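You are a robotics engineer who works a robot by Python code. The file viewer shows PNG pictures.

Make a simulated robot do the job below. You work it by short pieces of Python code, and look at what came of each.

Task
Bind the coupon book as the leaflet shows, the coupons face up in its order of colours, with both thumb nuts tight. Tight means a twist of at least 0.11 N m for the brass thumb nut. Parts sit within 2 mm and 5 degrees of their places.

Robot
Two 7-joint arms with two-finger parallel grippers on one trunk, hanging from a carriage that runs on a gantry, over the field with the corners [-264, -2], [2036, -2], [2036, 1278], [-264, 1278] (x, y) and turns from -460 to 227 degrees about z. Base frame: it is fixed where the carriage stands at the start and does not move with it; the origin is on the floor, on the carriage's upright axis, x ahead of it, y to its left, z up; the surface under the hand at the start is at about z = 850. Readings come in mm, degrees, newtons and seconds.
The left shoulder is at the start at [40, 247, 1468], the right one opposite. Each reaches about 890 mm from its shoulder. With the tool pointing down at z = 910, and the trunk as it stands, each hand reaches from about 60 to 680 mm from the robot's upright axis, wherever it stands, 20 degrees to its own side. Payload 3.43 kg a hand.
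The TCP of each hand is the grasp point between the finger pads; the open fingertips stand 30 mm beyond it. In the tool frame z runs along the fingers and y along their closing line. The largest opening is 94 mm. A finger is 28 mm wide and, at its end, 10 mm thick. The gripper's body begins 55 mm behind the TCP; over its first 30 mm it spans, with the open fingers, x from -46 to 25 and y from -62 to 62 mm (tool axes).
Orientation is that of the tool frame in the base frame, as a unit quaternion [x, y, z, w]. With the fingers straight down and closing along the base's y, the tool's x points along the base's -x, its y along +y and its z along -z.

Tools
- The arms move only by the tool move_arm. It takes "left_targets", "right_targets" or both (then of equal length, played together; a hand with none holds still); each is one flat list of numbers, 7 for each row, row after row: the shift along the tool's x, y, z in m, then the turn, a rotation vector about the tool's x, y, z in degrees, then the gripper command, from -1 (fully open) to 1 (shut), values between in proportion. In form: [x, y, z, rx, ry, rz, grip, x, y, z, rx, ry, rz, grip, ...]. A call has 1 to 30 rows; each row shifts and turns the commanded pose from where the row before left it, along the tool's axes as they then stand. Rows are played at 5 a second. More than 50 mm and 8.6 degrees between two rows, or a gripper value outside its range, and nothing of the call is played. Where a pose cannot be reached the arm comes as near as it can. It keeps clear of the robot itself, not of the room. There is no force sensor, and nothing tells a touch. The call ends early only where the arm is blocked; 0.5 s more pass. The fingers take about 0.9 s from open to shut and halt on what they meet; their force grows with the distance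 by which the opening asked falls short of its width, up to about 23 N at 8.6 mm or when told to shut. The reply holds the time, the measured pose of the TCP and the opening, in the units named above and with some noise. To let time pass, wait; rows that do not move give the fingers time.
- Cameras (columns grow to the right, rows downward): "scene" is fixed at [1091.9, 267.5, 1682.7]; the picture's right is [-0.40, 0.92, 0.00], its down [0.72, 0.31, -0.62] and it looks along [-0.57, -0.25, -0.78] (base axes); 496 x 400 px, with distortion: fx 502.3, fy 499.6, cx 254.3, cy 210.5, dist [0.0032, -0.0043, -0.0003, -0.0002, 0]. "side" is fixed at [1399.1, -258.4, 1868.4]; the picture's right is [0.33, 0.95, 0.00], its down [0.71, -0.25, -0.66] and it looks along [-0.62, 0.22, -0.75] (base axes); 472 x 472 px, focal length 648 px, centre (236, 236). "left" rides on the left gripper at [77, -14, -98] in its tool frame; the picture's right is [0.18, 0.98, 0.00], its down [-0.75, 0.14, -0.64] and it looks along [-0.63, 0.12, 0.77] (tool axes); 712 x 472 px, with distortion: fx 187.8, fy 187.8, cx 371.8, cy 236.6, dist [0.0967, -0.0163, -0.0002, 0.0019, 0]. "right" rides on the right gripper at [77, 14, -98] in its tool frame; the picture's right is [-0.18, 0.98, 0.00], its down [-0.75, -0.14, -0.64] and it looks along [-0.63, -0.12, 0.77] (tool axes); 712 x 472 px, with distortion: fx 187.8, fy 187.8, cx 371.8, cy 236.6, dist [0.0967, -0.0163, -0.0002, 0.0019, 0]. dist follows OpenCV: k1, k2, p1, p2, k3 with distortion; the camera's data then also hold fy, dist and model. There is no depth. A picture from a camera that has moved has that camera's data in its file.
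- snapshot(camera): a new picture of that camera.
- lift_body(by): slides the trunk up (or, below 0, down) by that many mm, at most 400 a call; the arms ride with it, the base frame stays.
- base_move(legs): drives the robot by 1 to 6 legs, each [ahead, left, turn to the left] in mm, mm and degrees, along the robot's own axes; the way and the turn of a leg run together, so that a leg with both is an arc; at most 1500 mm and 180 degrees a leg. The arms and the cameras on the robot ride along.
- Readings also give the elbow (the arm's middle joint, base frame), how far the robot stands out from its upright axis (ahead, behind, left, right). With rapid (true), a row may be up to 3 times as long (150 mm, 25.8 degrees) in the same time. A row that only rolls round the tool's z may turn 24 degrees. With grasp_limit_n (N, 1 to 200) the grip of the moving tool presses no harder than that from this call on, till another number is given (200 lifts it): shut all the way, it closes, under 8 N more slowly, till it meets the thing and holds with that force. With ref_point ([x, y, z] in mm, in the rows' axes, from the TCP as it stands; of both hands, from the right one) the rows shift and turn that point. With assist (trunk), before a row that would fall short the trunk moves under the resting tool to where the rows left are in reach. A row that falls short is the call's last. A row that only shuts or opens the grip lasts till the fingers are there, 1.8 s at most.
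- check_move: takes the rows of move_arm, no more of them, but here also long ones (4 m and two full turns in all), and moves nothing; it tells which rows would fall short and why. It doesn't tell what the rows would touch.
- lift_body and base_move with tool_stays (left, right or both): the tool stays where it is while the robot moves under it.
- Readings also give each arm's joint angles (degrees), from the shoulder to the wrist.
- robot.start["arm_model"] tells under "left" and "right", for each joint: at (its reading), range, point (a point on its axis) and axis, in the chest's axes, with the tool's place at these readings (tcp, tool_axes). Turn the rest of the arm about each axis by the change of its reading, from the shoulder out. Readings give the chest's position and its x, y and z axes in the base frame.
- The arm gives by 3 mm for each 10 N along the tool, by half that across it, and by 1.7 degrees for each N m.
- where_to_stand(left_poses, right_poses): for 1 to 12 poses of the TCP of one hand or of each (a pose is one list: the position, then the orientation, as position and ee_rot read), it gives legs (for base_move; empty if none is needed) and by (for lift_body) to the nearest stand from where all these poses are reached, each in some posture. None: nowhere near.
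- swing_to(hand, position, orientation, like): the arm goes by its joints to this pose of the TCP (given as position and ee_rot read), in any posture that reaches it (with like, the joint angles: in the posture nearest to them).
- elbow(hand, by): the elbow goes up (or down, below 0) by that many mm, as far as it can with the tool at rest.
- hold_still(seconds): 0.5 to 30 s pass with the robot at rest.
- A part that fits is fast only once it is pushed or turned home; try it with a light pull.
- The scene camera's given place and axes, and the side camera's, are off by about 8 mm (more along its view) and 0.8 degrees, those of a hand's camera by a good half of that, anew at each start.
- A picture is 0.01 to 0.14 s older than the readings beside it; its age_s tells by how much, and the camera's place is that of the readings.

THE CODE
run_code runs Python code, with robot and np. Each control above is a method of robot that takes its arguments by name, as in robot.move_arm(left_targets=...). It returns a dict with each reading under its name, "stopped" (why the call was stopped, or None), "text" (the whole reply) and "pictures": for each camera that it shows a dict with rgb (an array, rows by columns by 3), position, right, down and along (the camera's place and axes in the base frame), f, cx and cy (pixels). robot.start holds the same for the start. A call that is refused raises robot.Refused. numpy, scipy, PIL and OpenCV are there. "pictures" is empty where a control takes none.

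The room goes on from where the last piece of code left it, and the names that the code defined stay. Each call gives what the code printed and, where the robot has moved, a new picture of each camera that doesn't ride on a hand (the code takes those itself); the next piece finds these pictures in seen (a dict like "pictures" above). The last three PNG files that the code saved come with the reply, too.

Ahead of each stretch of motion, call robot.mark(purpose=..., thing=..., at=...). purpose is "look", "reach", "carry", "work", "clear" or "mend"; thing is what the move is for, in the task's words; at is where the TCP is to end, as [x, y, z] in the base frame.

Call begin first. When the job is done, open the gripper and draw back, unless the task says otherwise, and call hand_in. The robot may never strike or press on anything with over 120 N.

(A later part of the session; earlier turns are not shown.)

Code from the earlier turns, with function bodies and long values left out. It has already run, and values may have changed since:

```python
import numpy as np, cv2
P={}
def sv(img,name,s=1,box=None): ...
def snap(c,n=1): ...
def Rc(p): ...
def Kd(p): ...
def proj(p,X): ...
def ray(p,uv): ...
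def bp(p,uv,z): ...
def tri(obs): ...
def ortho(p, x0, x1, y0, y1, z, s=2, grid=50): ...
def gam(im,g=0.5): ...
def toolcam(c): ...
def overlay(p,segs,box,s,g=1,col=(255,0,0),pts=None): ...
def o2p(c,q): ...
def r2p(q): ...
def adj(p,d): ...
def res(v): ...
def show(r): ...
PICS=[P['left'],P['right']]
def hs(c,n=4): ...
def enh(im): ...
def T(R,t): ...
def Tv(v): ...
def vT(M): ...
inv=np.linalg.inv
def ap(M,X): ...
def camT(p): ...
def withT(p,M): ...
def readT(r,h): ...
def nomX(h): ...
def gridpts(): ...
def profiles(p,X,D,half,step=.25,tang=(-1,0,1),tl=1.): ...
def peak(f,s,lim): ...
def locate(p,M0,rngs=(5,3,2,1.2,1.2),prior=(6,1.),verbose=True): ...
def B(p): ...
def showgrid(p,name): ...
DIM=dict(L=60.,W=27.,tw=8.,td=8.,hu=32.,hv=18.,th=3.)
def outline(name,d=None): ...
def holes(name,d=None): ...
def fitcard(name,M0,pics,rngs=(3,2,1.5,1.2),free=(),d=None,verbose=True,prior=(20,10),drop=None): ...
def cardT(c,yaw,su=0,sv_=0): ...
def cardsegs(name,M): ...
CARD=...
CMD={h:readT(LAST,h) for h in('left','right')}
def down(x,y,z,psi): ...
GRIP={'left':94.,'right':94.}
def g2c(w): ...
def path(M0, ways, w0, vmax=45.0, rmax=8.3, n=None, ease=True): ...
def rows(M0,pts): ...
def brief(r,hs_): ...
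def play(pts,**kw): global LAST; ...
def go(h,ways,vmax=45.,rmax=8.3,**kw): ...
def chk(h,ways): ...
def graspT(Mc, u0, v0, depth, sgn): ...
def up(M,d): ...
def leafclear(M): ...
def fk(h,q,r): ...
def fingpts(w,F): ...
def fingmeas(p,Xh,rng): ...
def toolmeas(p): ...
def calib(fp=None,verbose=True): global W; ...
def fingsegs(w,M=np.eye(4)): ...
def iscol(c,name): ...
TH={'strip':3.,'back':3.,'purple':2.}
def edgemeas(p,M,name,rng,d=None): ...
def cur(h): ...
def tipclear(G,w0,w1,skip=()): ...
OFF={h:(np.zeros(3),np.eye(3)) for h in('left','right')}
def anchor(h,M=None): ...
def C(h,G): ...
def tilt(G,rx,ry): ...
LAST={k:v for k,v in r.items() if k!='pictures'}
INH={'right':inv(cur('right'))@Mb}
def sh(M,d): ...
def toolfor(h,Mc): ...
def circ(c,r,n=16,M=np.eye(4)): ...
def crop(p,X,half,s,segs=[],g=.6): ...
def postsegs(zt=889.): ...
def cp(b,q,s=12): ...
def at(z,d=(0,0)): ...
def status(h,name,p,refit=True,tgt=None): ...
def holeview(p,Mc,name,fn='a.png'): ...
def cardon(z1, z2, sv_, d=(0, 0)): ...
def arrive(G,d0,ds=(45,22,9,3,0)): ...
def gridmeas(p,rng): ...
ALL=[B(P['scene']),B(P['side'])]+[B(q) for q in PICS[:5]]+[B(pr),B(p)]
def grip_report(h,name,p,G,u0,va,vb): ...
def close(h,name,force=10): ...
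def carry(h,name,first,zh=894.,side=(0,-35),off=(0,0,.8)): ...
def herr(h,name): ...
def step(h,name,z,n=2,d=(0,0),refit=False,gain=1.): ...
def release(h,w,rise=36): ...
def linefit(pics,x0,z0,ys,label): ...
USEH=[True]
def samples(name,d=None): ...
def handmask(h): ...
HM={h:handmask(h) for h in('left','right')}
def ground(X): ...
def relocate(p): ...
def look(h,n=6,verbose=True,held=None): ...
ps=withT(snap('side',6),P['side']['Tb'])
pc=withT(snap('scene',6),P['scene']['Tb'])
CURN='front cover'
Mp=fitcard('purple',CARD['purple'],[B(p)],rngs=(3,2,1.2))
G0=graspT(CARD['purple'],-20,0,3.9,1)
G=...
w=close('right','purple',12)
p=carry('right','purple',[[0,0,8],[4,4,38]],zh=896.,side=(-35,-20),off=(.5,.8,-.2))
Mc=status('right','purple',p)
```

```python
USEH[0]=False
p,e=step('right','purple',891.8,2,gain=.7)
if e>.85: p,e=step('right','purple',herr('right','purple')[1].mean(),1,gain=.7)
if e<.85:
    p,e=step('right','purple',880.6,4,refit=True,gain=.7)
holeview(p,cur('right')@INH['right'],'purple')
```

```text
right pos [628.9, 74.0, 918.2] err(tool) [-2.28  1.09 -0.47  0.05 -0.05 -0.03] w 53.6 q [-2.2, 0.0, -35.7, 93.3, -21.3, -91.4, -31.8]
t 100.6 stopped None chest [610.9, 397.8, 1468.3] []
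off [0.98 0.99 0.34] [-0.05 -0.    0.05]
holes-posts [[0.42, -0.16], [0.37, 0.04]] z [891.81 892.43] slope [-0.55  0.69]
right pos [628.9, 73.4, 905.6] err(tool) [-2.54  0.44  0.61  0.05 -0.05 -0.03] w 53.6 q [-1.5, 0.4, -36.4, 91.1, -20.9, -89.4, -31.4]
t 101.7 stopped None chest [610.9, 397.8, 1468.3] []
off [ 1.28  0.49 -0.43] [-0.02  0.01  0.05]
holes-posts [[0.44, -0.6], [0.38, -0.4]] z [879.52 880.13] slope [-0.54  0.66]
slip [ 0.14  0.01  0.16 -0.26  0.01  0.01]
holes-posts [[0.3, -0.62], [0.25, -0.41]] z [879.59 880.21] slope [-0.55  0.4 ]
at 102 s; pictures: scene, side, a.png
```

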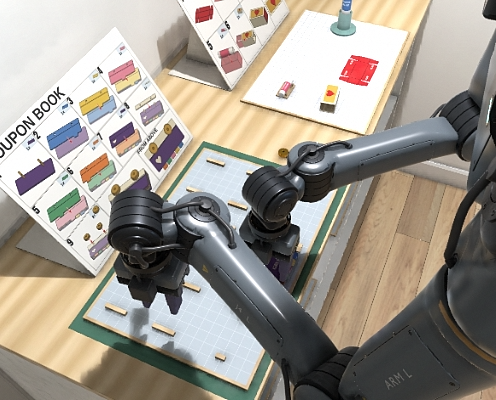

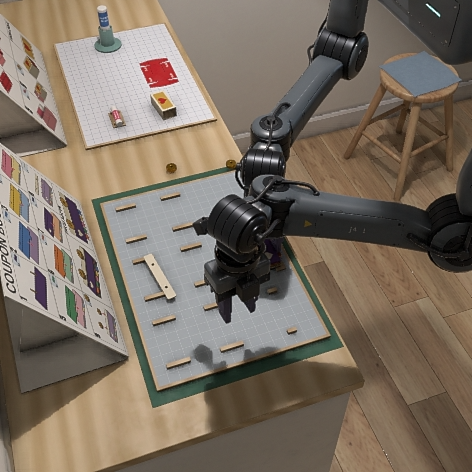

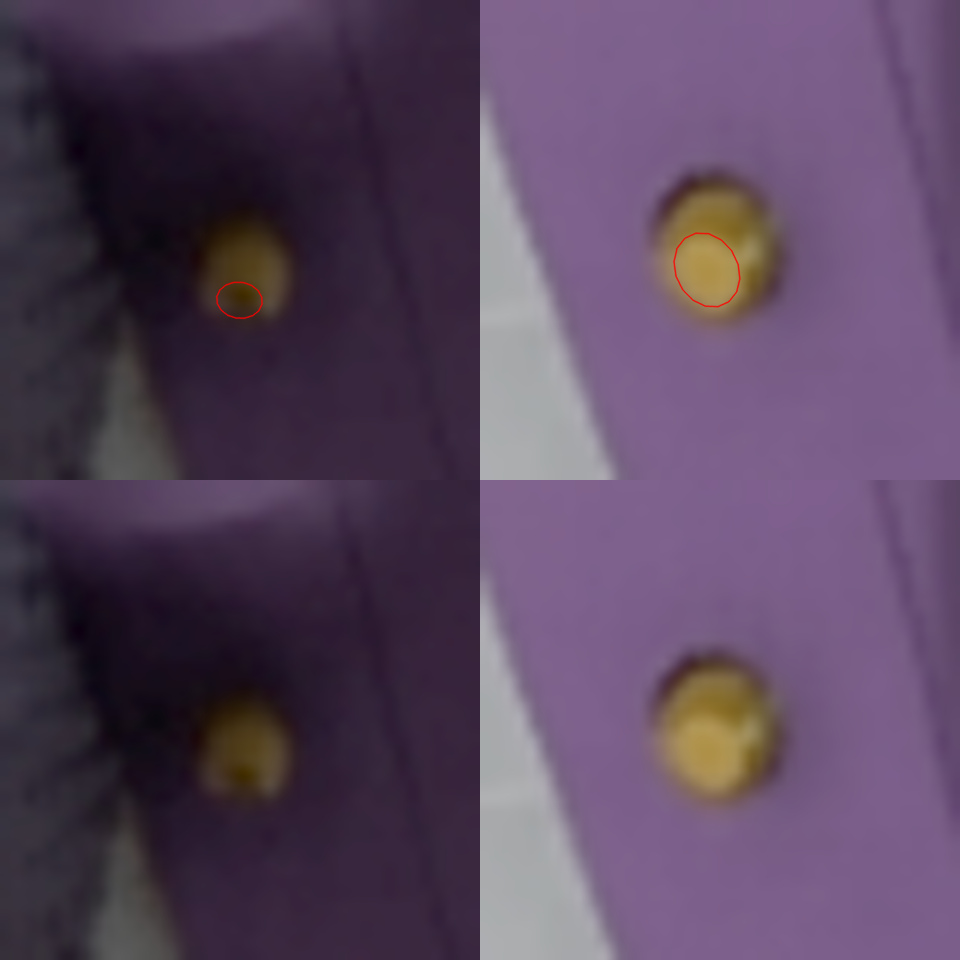

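```python
p,e=step('right','purple',879.6,1,gain=.7)
if e>.45: p,e=step('right','purple',herr('right','purple')[1].mean(),1,gain=.6)
if e<.45:
    p,e=step('right','purple',876.2,3,refit=True,gain=.4)
holeview(p,cur('right')@INH['right'],'purple')
```

```text
right pos [628.8, 73.5, 905.7] err(tool) [-2.73  0.19  0.28  0.05 -0.05 -0.03] w 53.6 q [-1.5, 0.5, -36.4, 91.1, -21.0, -89.4, -31.4]
t 102.0 stopped None chest [610.9, 397.8, 1468.3] []
off [ 1.52  0.15 -0.12] [-0.04  0.    0.06]
holes-posts [[0.39, -0.6], [0.34, -0.4]] z [879.6  880.21] slope [-0.54  0.68]
right pos [626.7, 73.7, 905.9] err(tool) [-0.85  0.1   0.06  0.05 -0.17 -0.03] w 53.6 q [-1.7, 0.6, -36.3, 91.3, -21.0, -89.4, -31.5]
t 102.4 stopped None chest [610.8, 397.8, 1468.3] []
off [ 0.51  0.33 -0.12] [-0.04 -0.01  0.06]
holes-posts [[-0.82, -0.13], [-0.87, 0.08]] z [879.59 880.22] slope [-0.56  0.68]
at 102 s; pictures: scene, side, a.png
```

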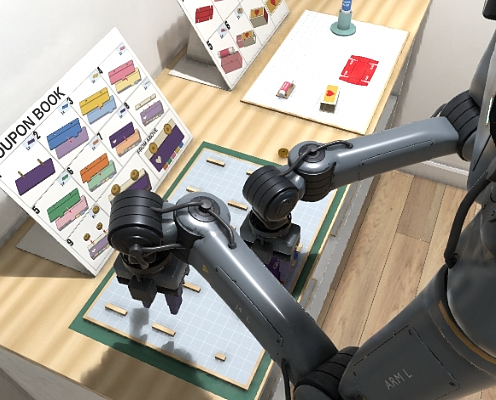

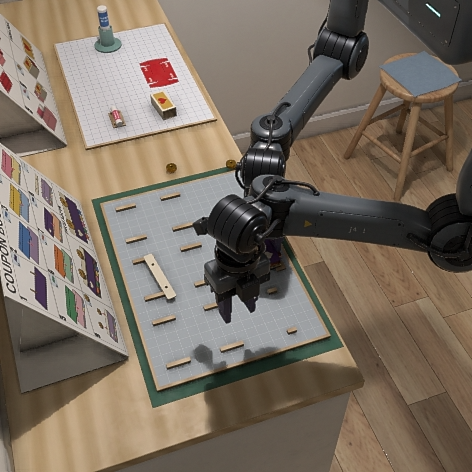

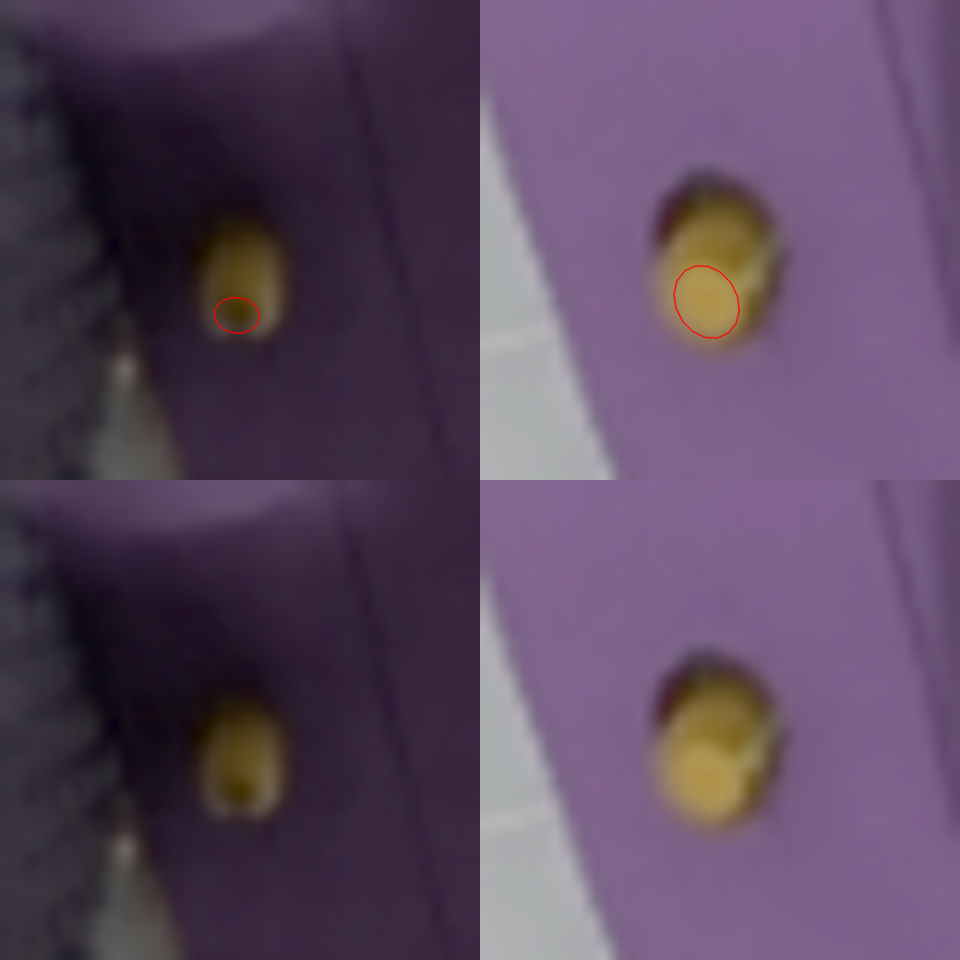

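```python
p,e=step('right','purple',876.3,4,refit=True,gain=.15)
holeview(p,cur('right')@INH['right'],'purple')
```

```text
right pos [627.1, 73.4, 904.7] err(tool) [-1.15 -0.19 -2.34  0.28  0.06 -0.03] w 53.6 q [-1.5, 0.7, -36.7, 91.0, -20.9, -89.1, -31.2]
t 103.3 stopped None chest [610.8, 397.8, 1468.3] []
off [0.49 0.35 1.68] [-0.08  0.21  0.02]
holes-posts [[-0.83, -0.08], [-0.88, 0.08]] z [878.01 878.39] slope [-0.34  0.72]
slip [-0.01  0.09  0.21 -0.11 -0.41 -0.03]
holes-posts [[-0.82, -0.16], [-0.87, -0.02]] z [878.42 878.34] slope [0.07 0.61]
at 103 s; pictures: scene, side, a.png
```

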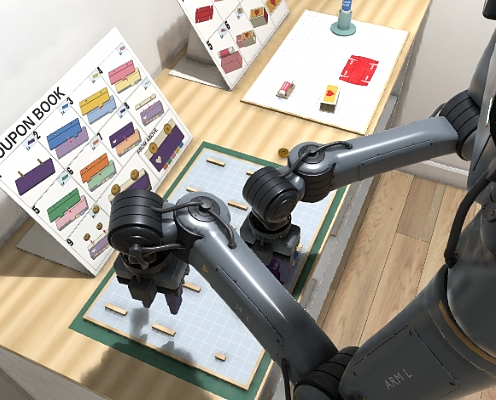

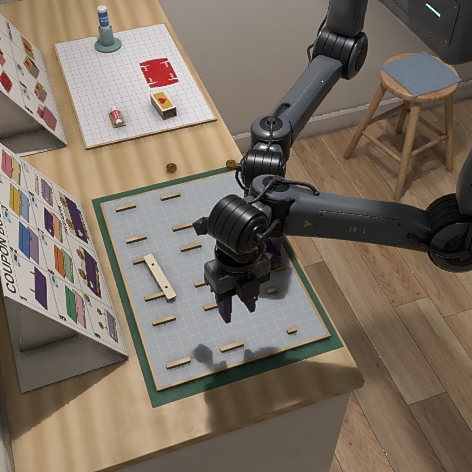

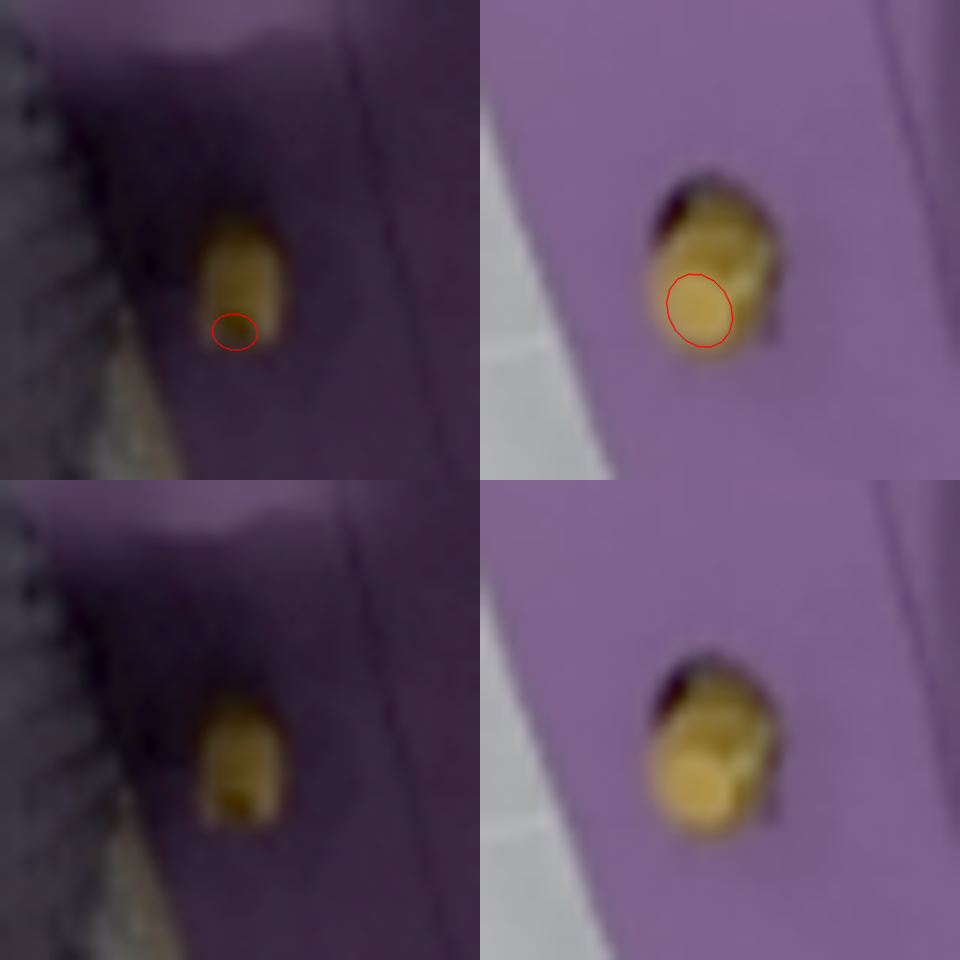

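```python
M=CMD['right']
play({'right':[(sh(M,[.4,0,.3]),0),(sh(M,[.75,0,.3]),0),(sh(M,[1.0,0,0]),0)]})
p=look('right',held='purple',verbose=False); status('right','purple',p,False); Mc=status('right','purple',p)
```

```text
right pos [627.0, 73.5, 904.7] err(tool) [-0.05 -0.08 -2.35  0.28  0.06 -0.03] w 53.6 q [-1.5, 0.8, -36.7, 91.0, -20.9, -89.1, -31.2]
t 104.0 stopped None chest [610.8, 397.7, 1468.3] []
off [-0.59  0.44  1.62] [-0.13  0.11  0.1 ]
holes-posts [[-0.84, -0.09], [-0.9, 0.16]] z [877.88 878.36] slope [-0.43  0.77]
slip [-0.01  0.09  0.22  0.05 -0.47 -0.02]
holes-posts [[-0.84, -0.16], [-0.89, 0.06]] z [878.38 878.33] slope [0.04 0.83]
at 104 s; pictures: scene, side
```

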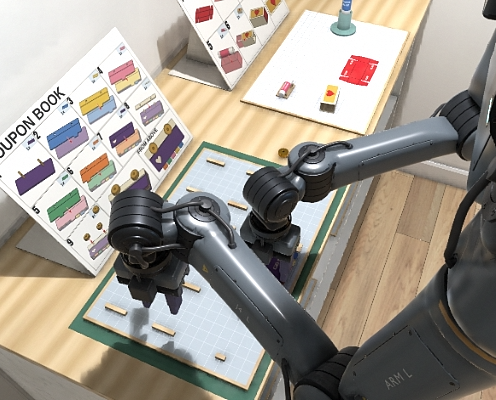

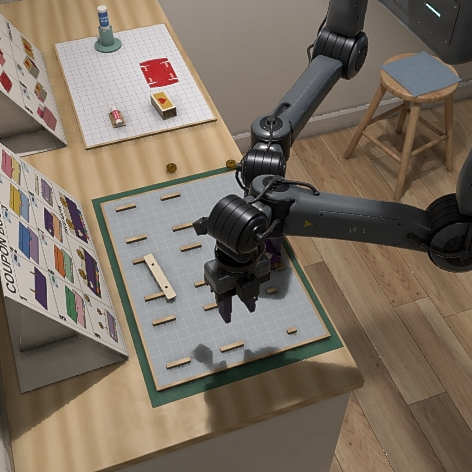

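```python
M=CMD['right']
play({'right':[(sh(M,[-.1,0,1.0]),0),(sh(M,[-.2,0,1.7]),0)]})
p=look('right',held='purple',verbose=False); status('right','purple',p,False); Mc=status('right','purple',p)
```

```text
right pos [627.2, 73.5, 904.7] err(tool) [-0.43 -0.09 -0.65  0.28  0.06 -0.03] w 53.6 q [-1.5, 0.8, -36.8, 91.0, -20.8, -89.1, -31.2]
t 104.5 stopped None chest [610.7, 397.7, 1468.3] []
off [-0.26  0.47 -0.12] [-0.16  0.12  0.01]
holes-posts [[-0.74, 0.01], [-0.79, 0.17]] z [877.85 878.33] slope [-0.43  0.8 ]
slip [-0.01  0.1   0.22  0.01 -0.48 -0.02]
holes-posts [[-0.74, -0.07], [-0.79, 0.05]] z [878.34 878.29] slope [0.05 0.8 ]
at 105 s; pictures: scene, side
```

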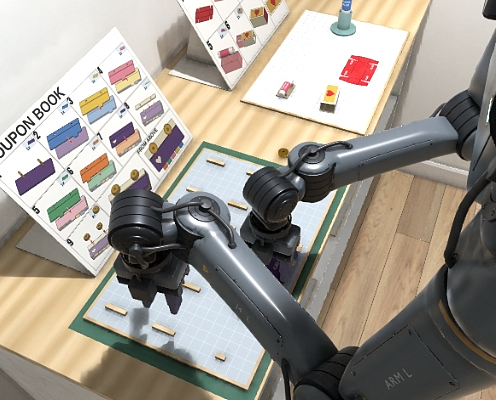

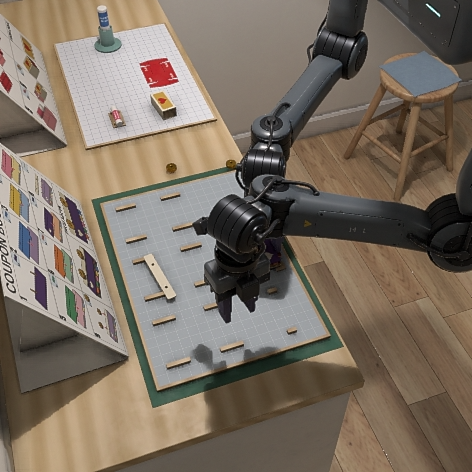

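```python
M=CMD['right']
play({'right':[(sh(M,[.25,0,1.0]),0)]})
p=look('right',held='purple',verbose=False); status('right','purple',p,False); Mc=status('right','purple',p)
```

```text
right pos [628.0, 74.4, 903.5] err(tool) [-0.96  0.79  1.56  0.16 -0.05 -0.03] w 53.6 q [-1.6, 0.6, -36.6, 91.1, -20.9, -89.3, -31.3]
t 105.0 stopped None chest [610.9, 397.8, 1468.2] []
off [ 0.43  1.07 -0.4 ] [-0.01  0.03  0.06]
holes-posts [[0.25, 0.63], [0.2, 0.84]] z [878.44 879.02] slope [-0.52  0.65]
slip [ 0.28  0.06  0.33 -0.1  -0.29  0.06]
holes-posts [[-0.01, 0.54], [-0.06, 0.82]] z [878.9  879.16] slope [-0.23  0.56]
at 105 s; pictures: scene, side
```

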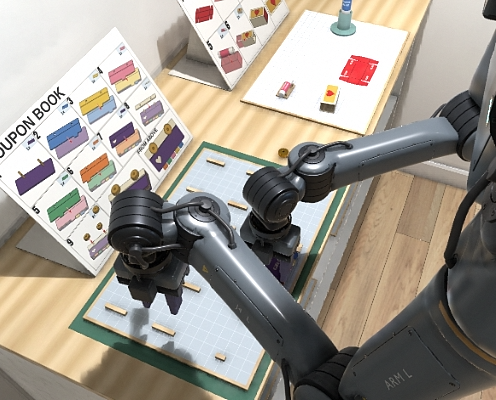

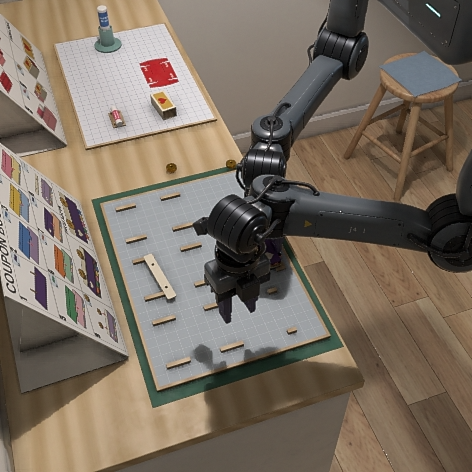

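```python
M=CMD['right']
play({'right':[(sh(M,[-.1,-.3,-.3]),0),(sh(M,[-.1,-.3,-1.0]),0),(sh(M,[-.1,-.3,-1.9]),0),(sh(M,[-.1,-.3,-2.7]),0)]})
p=look('right',held='purple',verbose=False); status('right','purple',p,False); Mc=status('right','purple',p)
```

```text
right pos [627.5, 74.5, 903.0] err(tool) [-0.59  1.21 -0.64  0.16 -0.05 -0.03] w 53.6 q [-1.5, 0.7, -36.6, 90.8, -20.9, -89.0, -31.3]
t 106.1 stopped None chest [610.8, 397.8, 1468.2] []
off [-0.28  1.    0.59] [-0.04  0.05  0.05]
holes-posts [[-0.57, 0.26], [-0.62, 0.46]] z [876.76 877.32] slope [-0.5   0.68]
slip [-0.01  0.09  0.26 -0.01 -0.52  0.01]
holes-posts [[-0.56, 0.17], [-0.61, 0.37]] z [877.31 877.28] slope [0.03 0.67]
at 106 s; pictures: scene, side
```

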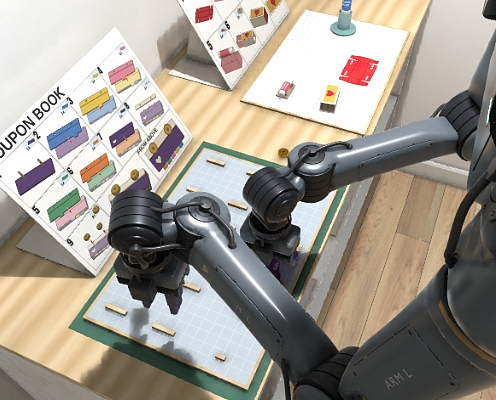

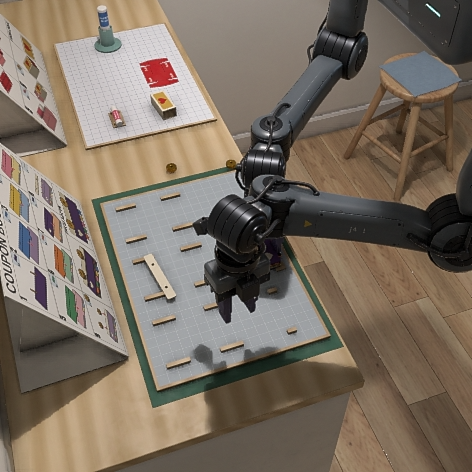

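```python
M=CMD['right']
play({'right':[(sh(M,[.2,-.1,-.9]),0),(sh(M,[.2,-.1,-1.8]),0)]})
p=look('right',held='purple',verbose=False); Mc=status('right','purple',p)
if ap(Mc,holes('purple'))[:,2].max()<877:
    OFF['right']=(np.array([.4,.5,.3]),np.eye(3))
    r=play({'right':release('right',64,40)[1:]})
    p=look('right',held='none')
    Mc=fitcard('purple',at(874.9),[B(p)],rngs=(3,2,1.2)); print(ap(Mc,holes('purple')))
    sv(overlay(B(p),cardsegs('purple',Mc),(240,20,520,260),4,.7),'b.png')
    CARD['purple']=at(874.9)
USEH[0]=True
```

```text
right pos [628.9, 74.3, 902.3] err(tool) [-1.8   1.1  -1.72  0.16 -0.05 -0.03] w 53.6 q [-1.3, 0.6, -36.8, 90.4, -20.8, -88.8, -31.2]
t 106.5 stopped None chest [610.8, 397.8, 1468.3] []
off [0.83 0.73 1.19] [0.01 0.08 0.05]
slip [-0.03  0.11  0.24 -0.04 -0.54 -0.  ]
holes-posts [[0.76, -0.19], [0.71, -0.0]] z [876.1  876.02] slope [0.07 0.59]
right pos [628.5, 76.4, 942.5] err(tool) [-1.42  3.21 -1.91  0.16 -0.05 -0.03] w 64.4 q [-3.4, -1.1, -34.6, 97.5, -22.0, -95.5, -32.4]
t 108.0 stopped None chest [610.8, 397.8, 1468.2] []
n 555 med px 0.072 shift [ 0.23 -1.03 -0.15] [0.06 0.12 0.05] sd [0.06 0.1  0.07 0.02 0.02 0.02]
off [0.45 2.85 1.77] [-0.03 -0.01  0.04]
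purple c [605.92  74.03 874.4 ] yaw 179.97 slope u,v [ 0.14 -0.05] n [129] med 0.55 sd [0.03 0.05 0.16 0.41 0.17 0.05] {}
[[637.91  56.01 874.31]
 [573.91  56.05 874.46]]
at 108 s; pictures: scene, side, b.png
```

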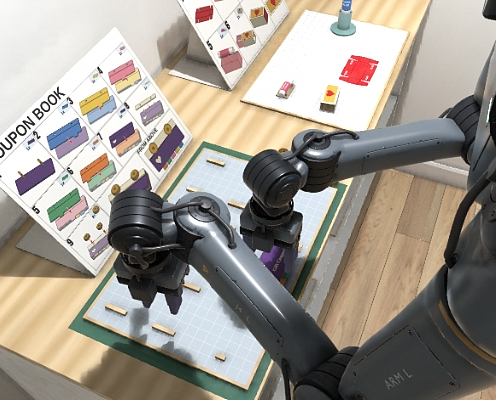

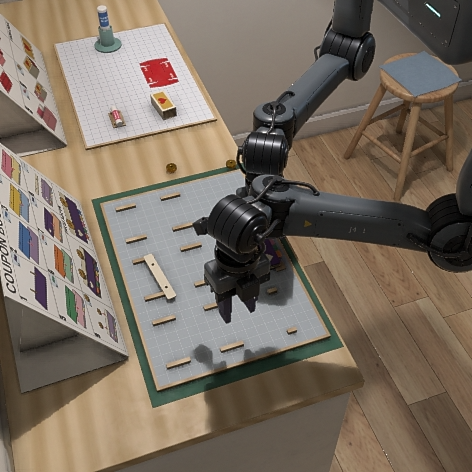

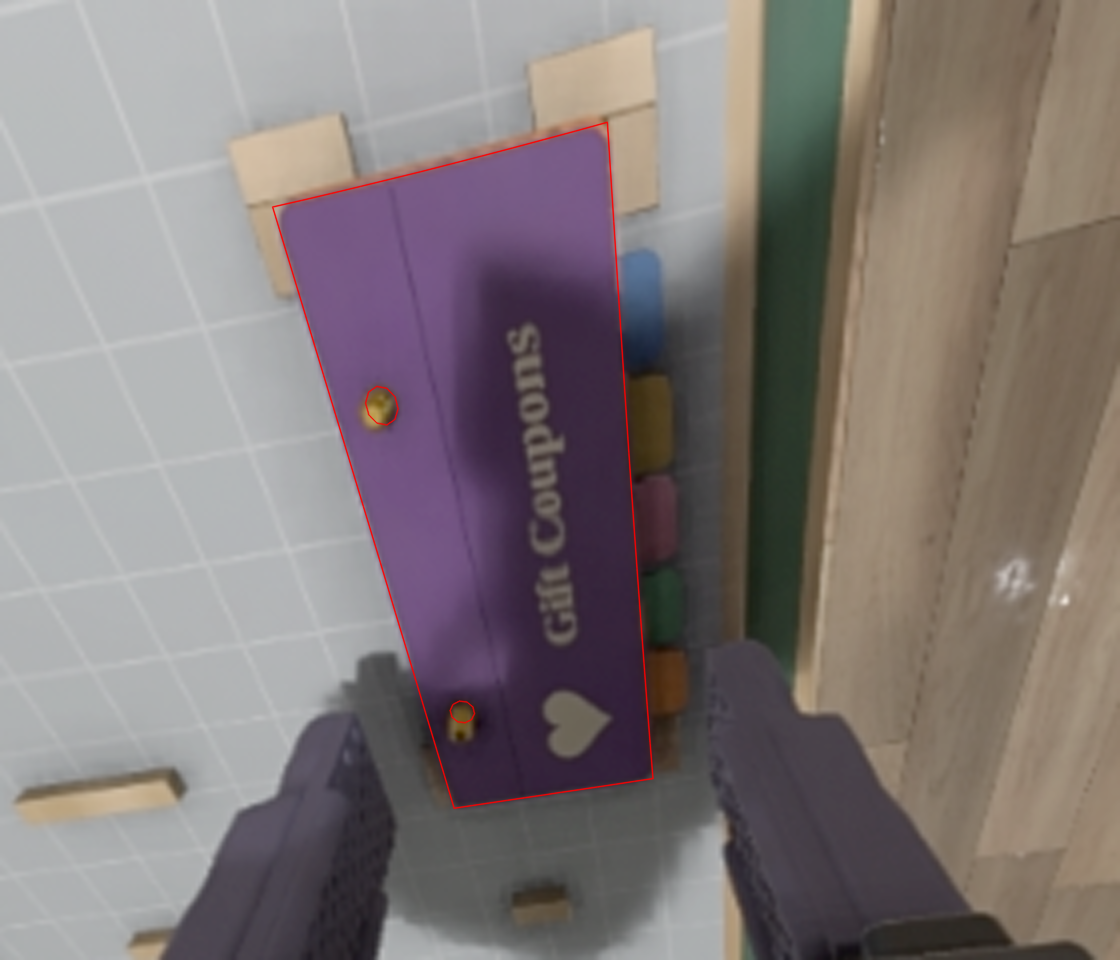

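```python
def nutviews(c,pics,half=26,s=9,segs=[]):
    return [crop(B(q),c,half,s,segs,.8) for q in pics]
idx=[i for i,q in enumerate(PICS) if q['hand']=='right']
for c in([309.4,-24,860],[343.7,108,861]):
    print([(i,np.round(proj(B(PICS[i]),np.array(c,float))).tolist(),round(np.linalg.norm(PICS[i]['Tb'][:3,3]-c))) for i in idx if HM['right'][tuple(np.clip(proj(B(PICS[i]),np.array(c,float))[::-1],0,[471,711]).astype(int))] and 20<proj(B(PICS[i]),np.array(c,float))[0]<700 and 20<proj(B(PICS[i]),np.array(c,float))[1]<300])
```

```text
[(1, [546.0, 86.0], 290), (3, [306.0, 221.0], 312), (18, [334.0, 209.0], 271), (66, [255.0, 187.0], 213), (67, [243.0, 193.0], 199), (68, [242.0, 193.0], 199)]
[(1, [699.0, 91.0], 383), (3, [287.0, 114.0], 258), (18, [219.0, 137.0], 282), (53, [119.0, 251.0], 305), (54, [110.0, 257.0], 301), (55, [111.0, 257.0], 301)]
at 108 s; pictures: none, as the robot has not moved
```

```python
def nutsegs(M,r=12.,h=8.): return circ([0,0,0],r,24,M)+circ([0,0,0],2.5,12,M)+circ([0,0,-h],r,24,M)
A=nutviews([309.4,-24,858],[PICS[i] for i in(1,18,67)],26,9); Bv=nutviews([343.7,108,860],[PICS[i] for i in(3,18,54)],26,9)
print([a[1] for a in A+Bv])
sv(np.vstack([np.hstack([a[0] for a in A]),np.hstack([a[0] for a in Bv])]),'a.png')
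q=PICS[[i for i,q in enumerate(PICS) if q['hand']=='left'][2]]
sv(overlay(q,[],(0,60,120,150),8,.9),'b.png')
```

```text
[(np.int64(519), np.int64(60), np.int64(571), np.int64(112)), (np.int64(308), np.int64(182), np.int64(360), np.int64(234)), (np.int64(218), np.int64(166), np.int64(270), np.int64(218)), (np.int64(261), np.int64(88), np.int64(313), np.int64(140)), (np.int64(194), np.int64(111), np.int64(246), np.int64(163)), (np.int64(85), np.int64(231), np.int64(137), np.int64(283))]
at 108 s; pictures: a.png, b.png
```

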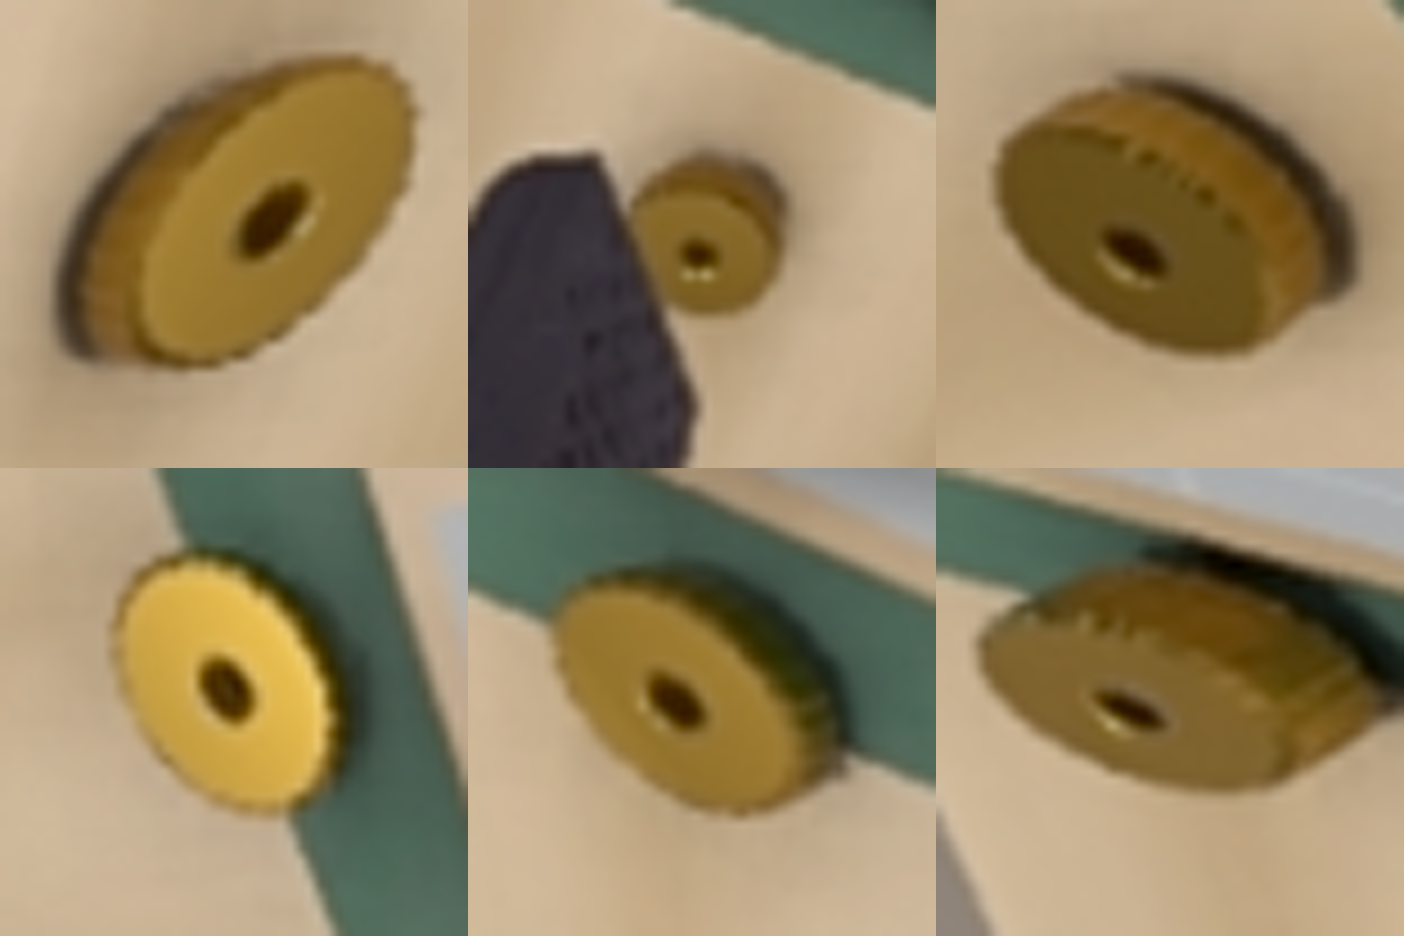

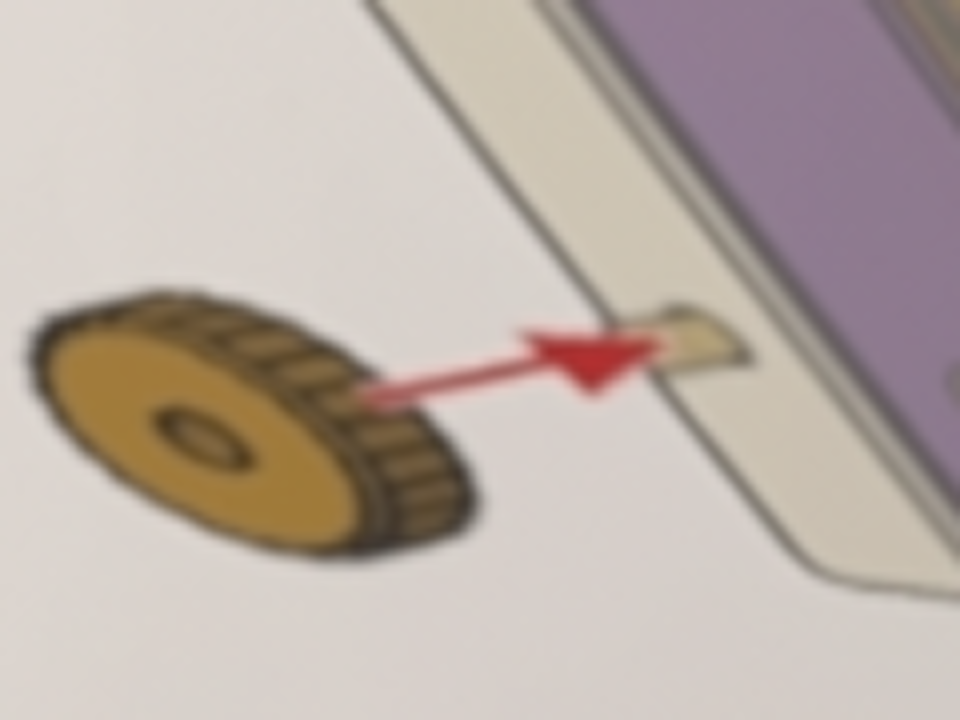

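```python
bx=[a[1] for a in A+Bv]; pk=[1,18,67,3,18,54]
cs=[(278,220),(700-468,258),(1132-936,259),(227,691-468),(676-468,701-468),(1129-936,713-468)]
o=[(B(PICS[i]),cp(b,c,9)) for i,b,c in zip(pk,bx,cs)]
n1=tri(o[:3]);n2=tri(o[3:]);print(n1,n2)
N1=T(np.eye(3),n1[0]);N2=T(np.eye(3),n2[0])
S=lambda M: circ([0,0,0],11,24,M)+circ([0,0,0],2.8,12,M)+circ([0,0,-1],12,24,M)+circ([0,0,-9],12,24,M)
A=nutviews([309.4,-24,858],[PICS[i] for i in(1,18,67)],26,9,S(N1)); Bv=nutviews([343.7,108,860],[PICS[i] for i in(3,18,54)],26,9,S(N2))
sv(np.vstack([np.hstack([a[0] for a in A]),np.hstack([a[0] for a in Bv])]),'a.png')
```

```text
(array([308.35, -23.55, 862.52]), [array([-0.1,  0.1]), array([-0.,  0.]), array([-0., -0.])]) (array([343.48, 109.68, 862.08]), [array([0. , 0.1]), array([-0.1,  0.1]), array([-0. , -0.2])])
at 108 s; pictures: a.png
```

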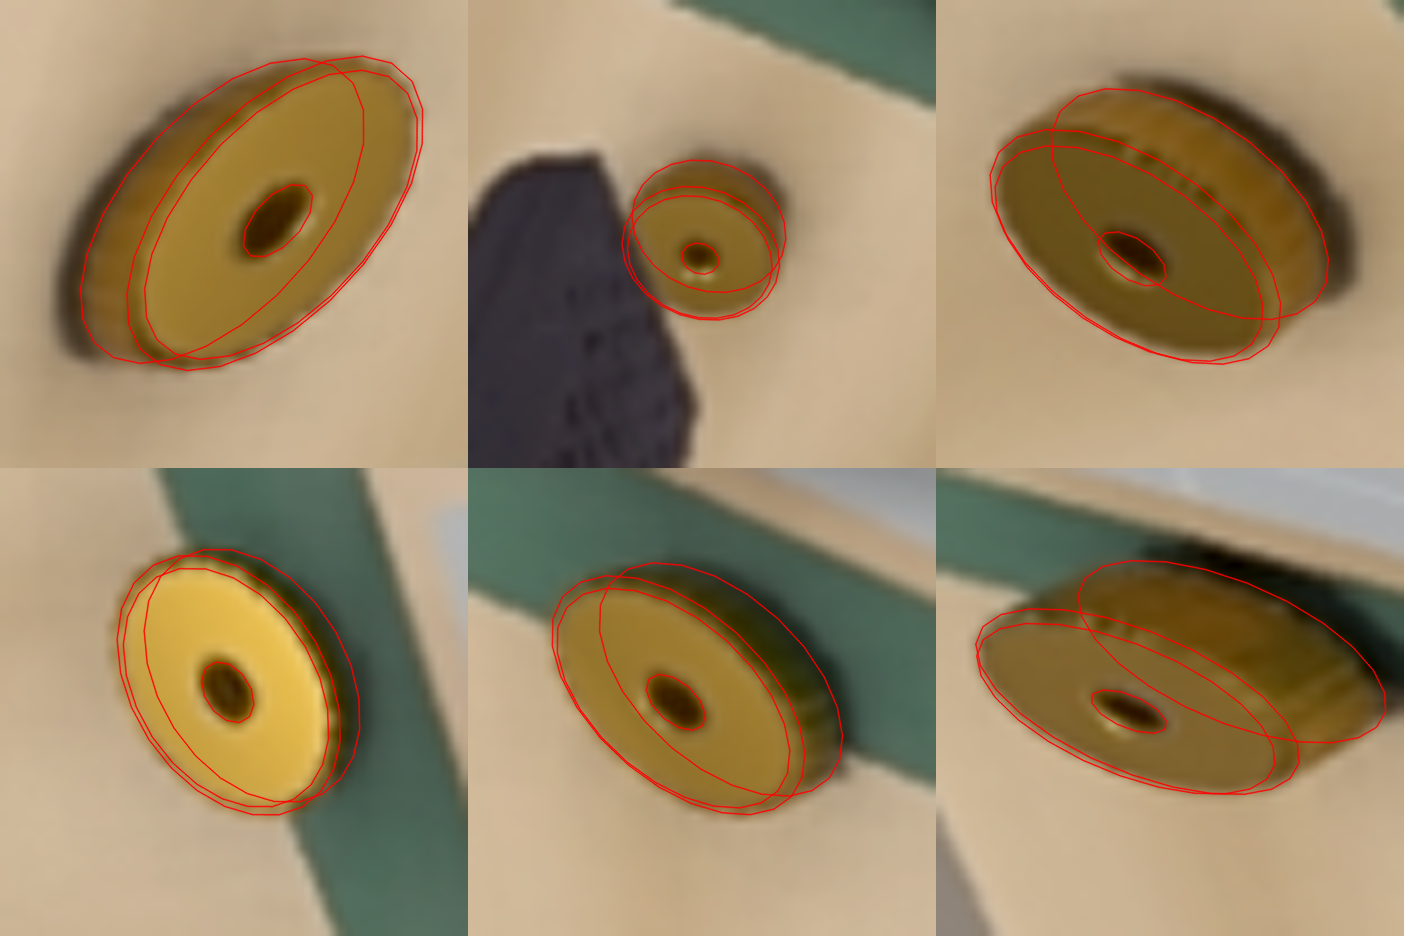

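```python
def rollchk(h,angs):
    o=[]
    for a in angs: o+=[0,0,0,0,0,a,0]
    return robot.check_move(**{h+'_targets':o})['text']
print(rollchk('right',[-20]*12)); print(rollchk('right',[20]*16))
```

```text
right hand would fall short: row 10, 11, 12 (row 10: the arm would meet the robot's body; short by 1.0 mm and 20.0 degrees; another posture of the arm reaches the last pose; with assist the robot looks for a place from which the rows are in reach)
right hand would fall short: row 15, 16 (row 15: joint 5, 7 at its end (1 is at the shoulder); short by 2.0 mm and 17.0 degrees; another posture of the arm reaches the last pose; with assist the robot looks for a place from which the rows are in reach)
at 108 s; pictures: scene, side
```

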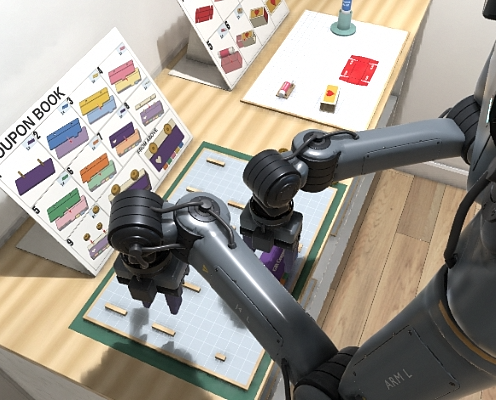

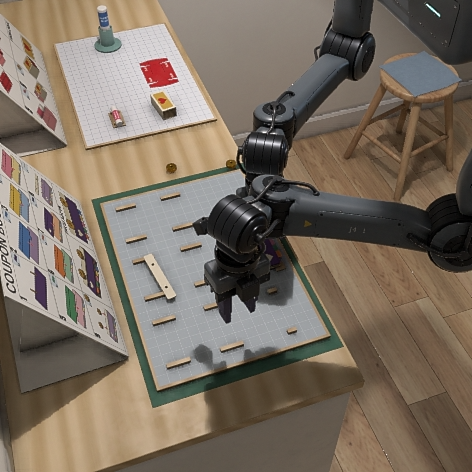

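```python
CARD['strip']=cardT([612.32,-133.4,868.7],188.87)
G=graspT(CARD['strip'],0,0,3.4,1)
CURN='binding strip'; robot.mark(purpose='reach',thing=CURN,at=G[:3,3].tolist())
OFF['left']=(np.array([.8,.5,0]),np.eye(3)); OFF['right']=(np.array([.5,.3,.3]),np.eye(3))
NUT=[np.array([308.35,-23.55,862.3]),np.array([343.5,109.7,862.2])]
GN=down(NUT[0][0],NUT[0][1],NUT[0][2]+30-8.5,200)
Rr=path(CMD['right'],[(sh(CMD['right'],[-40,-12,6]),60)]+[(C('right',M),40) for M in arrive(GN,24,(30,15,6,2,0))],GRIP['right'])
L=path(CMD['left'],[(C('left',M),30) for M in arrive(G,10,(38,18,8,3,0))],GRIP['left'],n=len(Rr))
print(len(L),len(Rr),min(np.linalg.norm(a[0][:3,3]-b[0][:3,3]) for a,b in zip(L,Rr)))
r=play({'left':L,'right':Rr})
pr=look('right'); p=look('left'); print('vs target',vT(inv(up(G,10))@cur('left')))
Ms=fitcard('strip',CARD['strip'],[B(p)],rngs=(2,1.2)); fitcard('strip',CARD['strip'],[B(p),B(PICS[2]),B(PICS[4])]+ALL[:3],rngs=(2,1.2),free=('L','sW','hu'),d=dict(DIM,sW=9.))
sv(overlay(B(p),cardsegs('strip',CARD['strip'])+fingsegs(LAST['left_grip_width'],cur('left')),(240,40,520,290),4,.9),'b.png')
sv(overlay(B(pr),S(T(np.eye(3),NUT[0]))+fingsegs(LAST['right_grip_width'],cur('right')),(200,40,560,290),4,.8),'a.png')
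```

```text
12 12 222.92795226814138
left pos [613.2, -133.6, 905.5] err(tool) [-1.71  0.04 -0.2   0.    0.    0.15] w 30.6 q [30.7, -13.2, -25.2, 45.0, -10.1, -77.9, 135.1]
right pos [310.0, -24.2, 908.2] err(tool) [-1.9  -1.06 -0.7   0.11  0.02 -0.28] w 39.4 q [0.3, 0.1, 18.1, 89.8, -40.6, -90.0, -85.9]
t 112.6 stopped None chest [610.9, 397.8, 1468.0] []
n 105 med px 0.08 shift [ 1.07 -1.51  0.95] [ 0.01  0.15 -0.21] sd [0.53 0.51 0.37 0.13 0.14 0.05]
off [ 1.49 -0.9   1.23] [-0.02  0.01  0.26]
n 445 med px 0.059 shift [-0.09 -0.66  0.26] [-0.44 -0.1  -0.11] sd [0.05 0.08 0.05 0.02 0.02 0.01]
off [ 1.49 -0.13  0.86] [ 0.   -0.46  0.02]
vs target [-0.58 -0.73 -0.86  0.07 -0.46 -0.02]
strip c [ 612.37 -133.44  868.99] yaw -171.19 slope u,v [ 0.09 -0.53] n [125] med 0.31 sd [0.13 0.03 0.26 1.49 0.2  0.04] {}
strip c [ 612.24 -133.43  868.95] yaw -171.15 slope u,v [-0.06 -1.66] n [125, 101, 126, 124, 126, 126] med 0.39 sd [0.04 0.02 0.05 0.44 0.06 0.03] {'L': np.float64(59.76), 'sW': np.float64(8.96), 'hu': np.float64(31.97)}
at 113 s; pictures: scene, side, b.png, a.png
```

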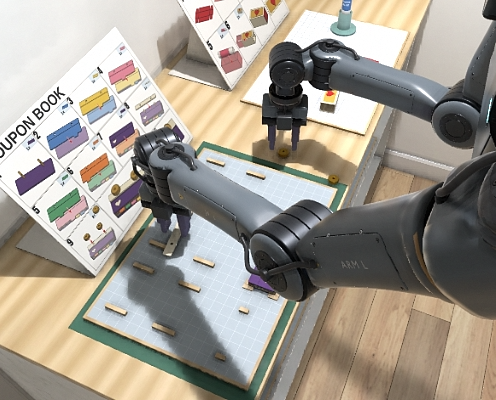

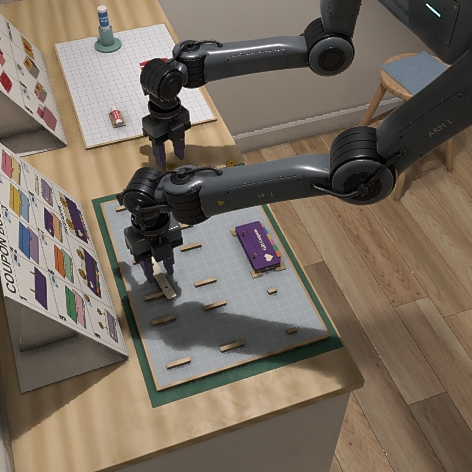

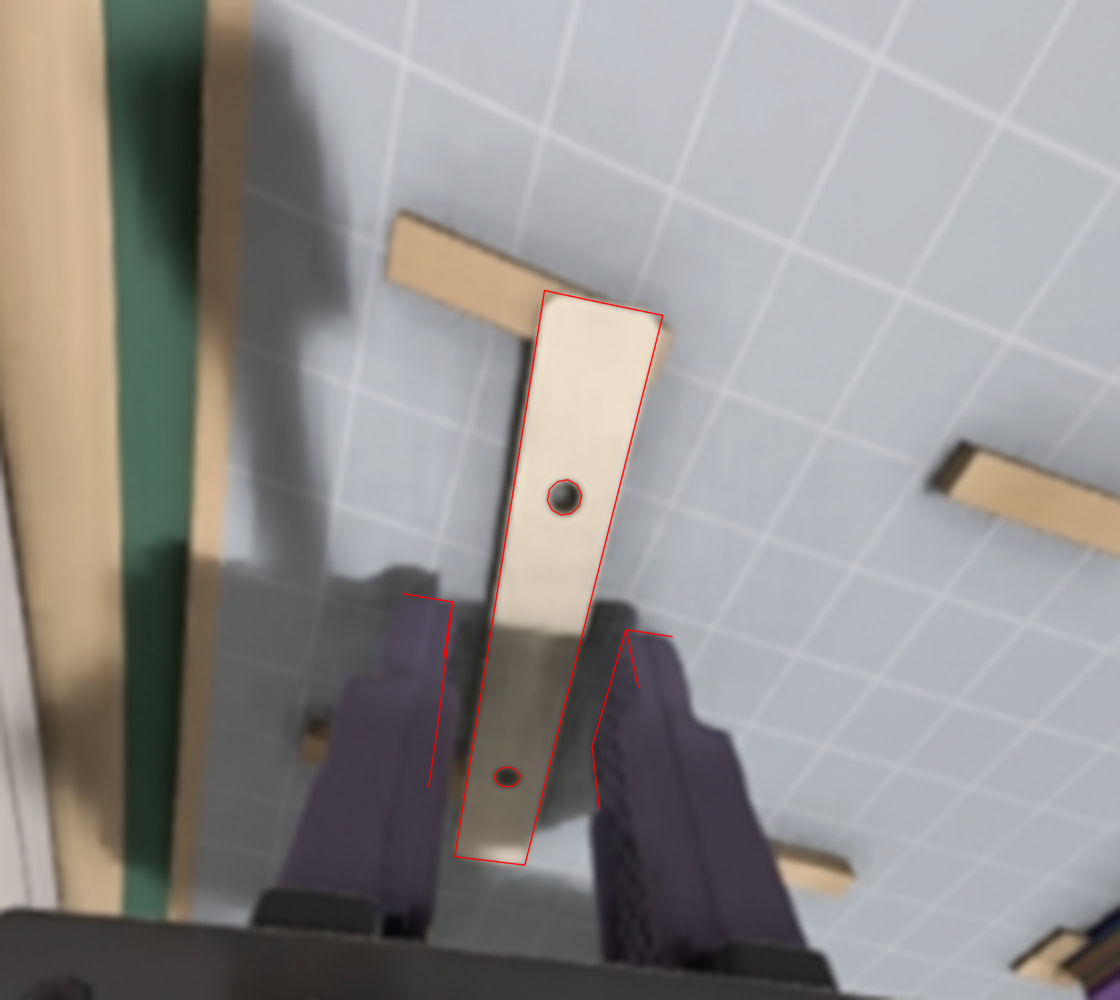

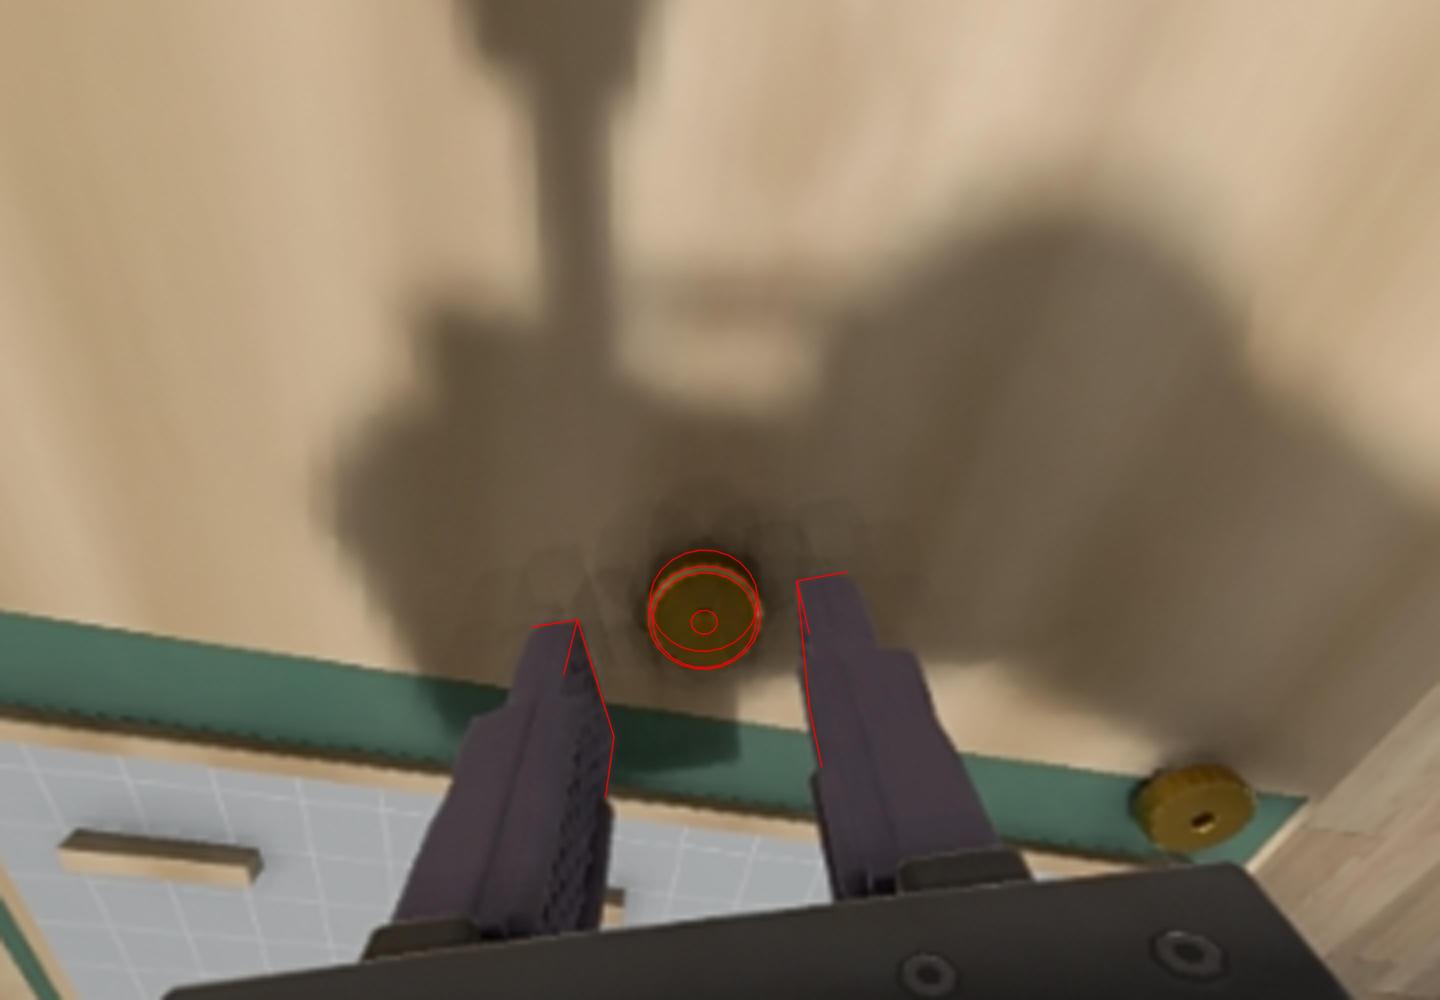

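```python
CARD['strip']=cardT([612.33,-133.43,868.85],188.84)
G=graspT(CARD['strip'],0,0,3.6,1)
OFF['left']=(np.array([1.2,0,.6]),np.eye(3))
r=go('left',[(C('left',up(G,4.5)),27),(C('left',up(G,1.5)),26),(C('left',G),26)])
p=look('left'); print('vs target',vT(inv(G)@cur('left')), ap(inv(cur('left'))@CARD['strip'],[[0,-9,0],[0,9,0]]))
```

```text
left pos [614.2, -133.4, 894.5] err(tool) [-3.04 -0.44  0.15  0.    0.    0.12] w 26.4 q [31.5, -13.5, -25.4, 41.8, -9.5, -75.6, 134.7]
t 113.5 stopped None chest [610.9, 397.8, 1468.0] []
n 401 med px 0.058 shift [-0.44  0.26 -0.83] [-0.48 -0.05 -0.1 ] sd [0.05 0.07 0.05 0.02 0.02 0.01]
off [1.57 0.43 0.43] [ 0.06 -0.49  0.05]
vs target [-0.43  0.36  0.17  0.02 -0.49 -0.05] [[ 0.65  8.64 26.22]
 [ 0.67 -9.36 26.23]]
at 114 s; pictures: scene, side
```

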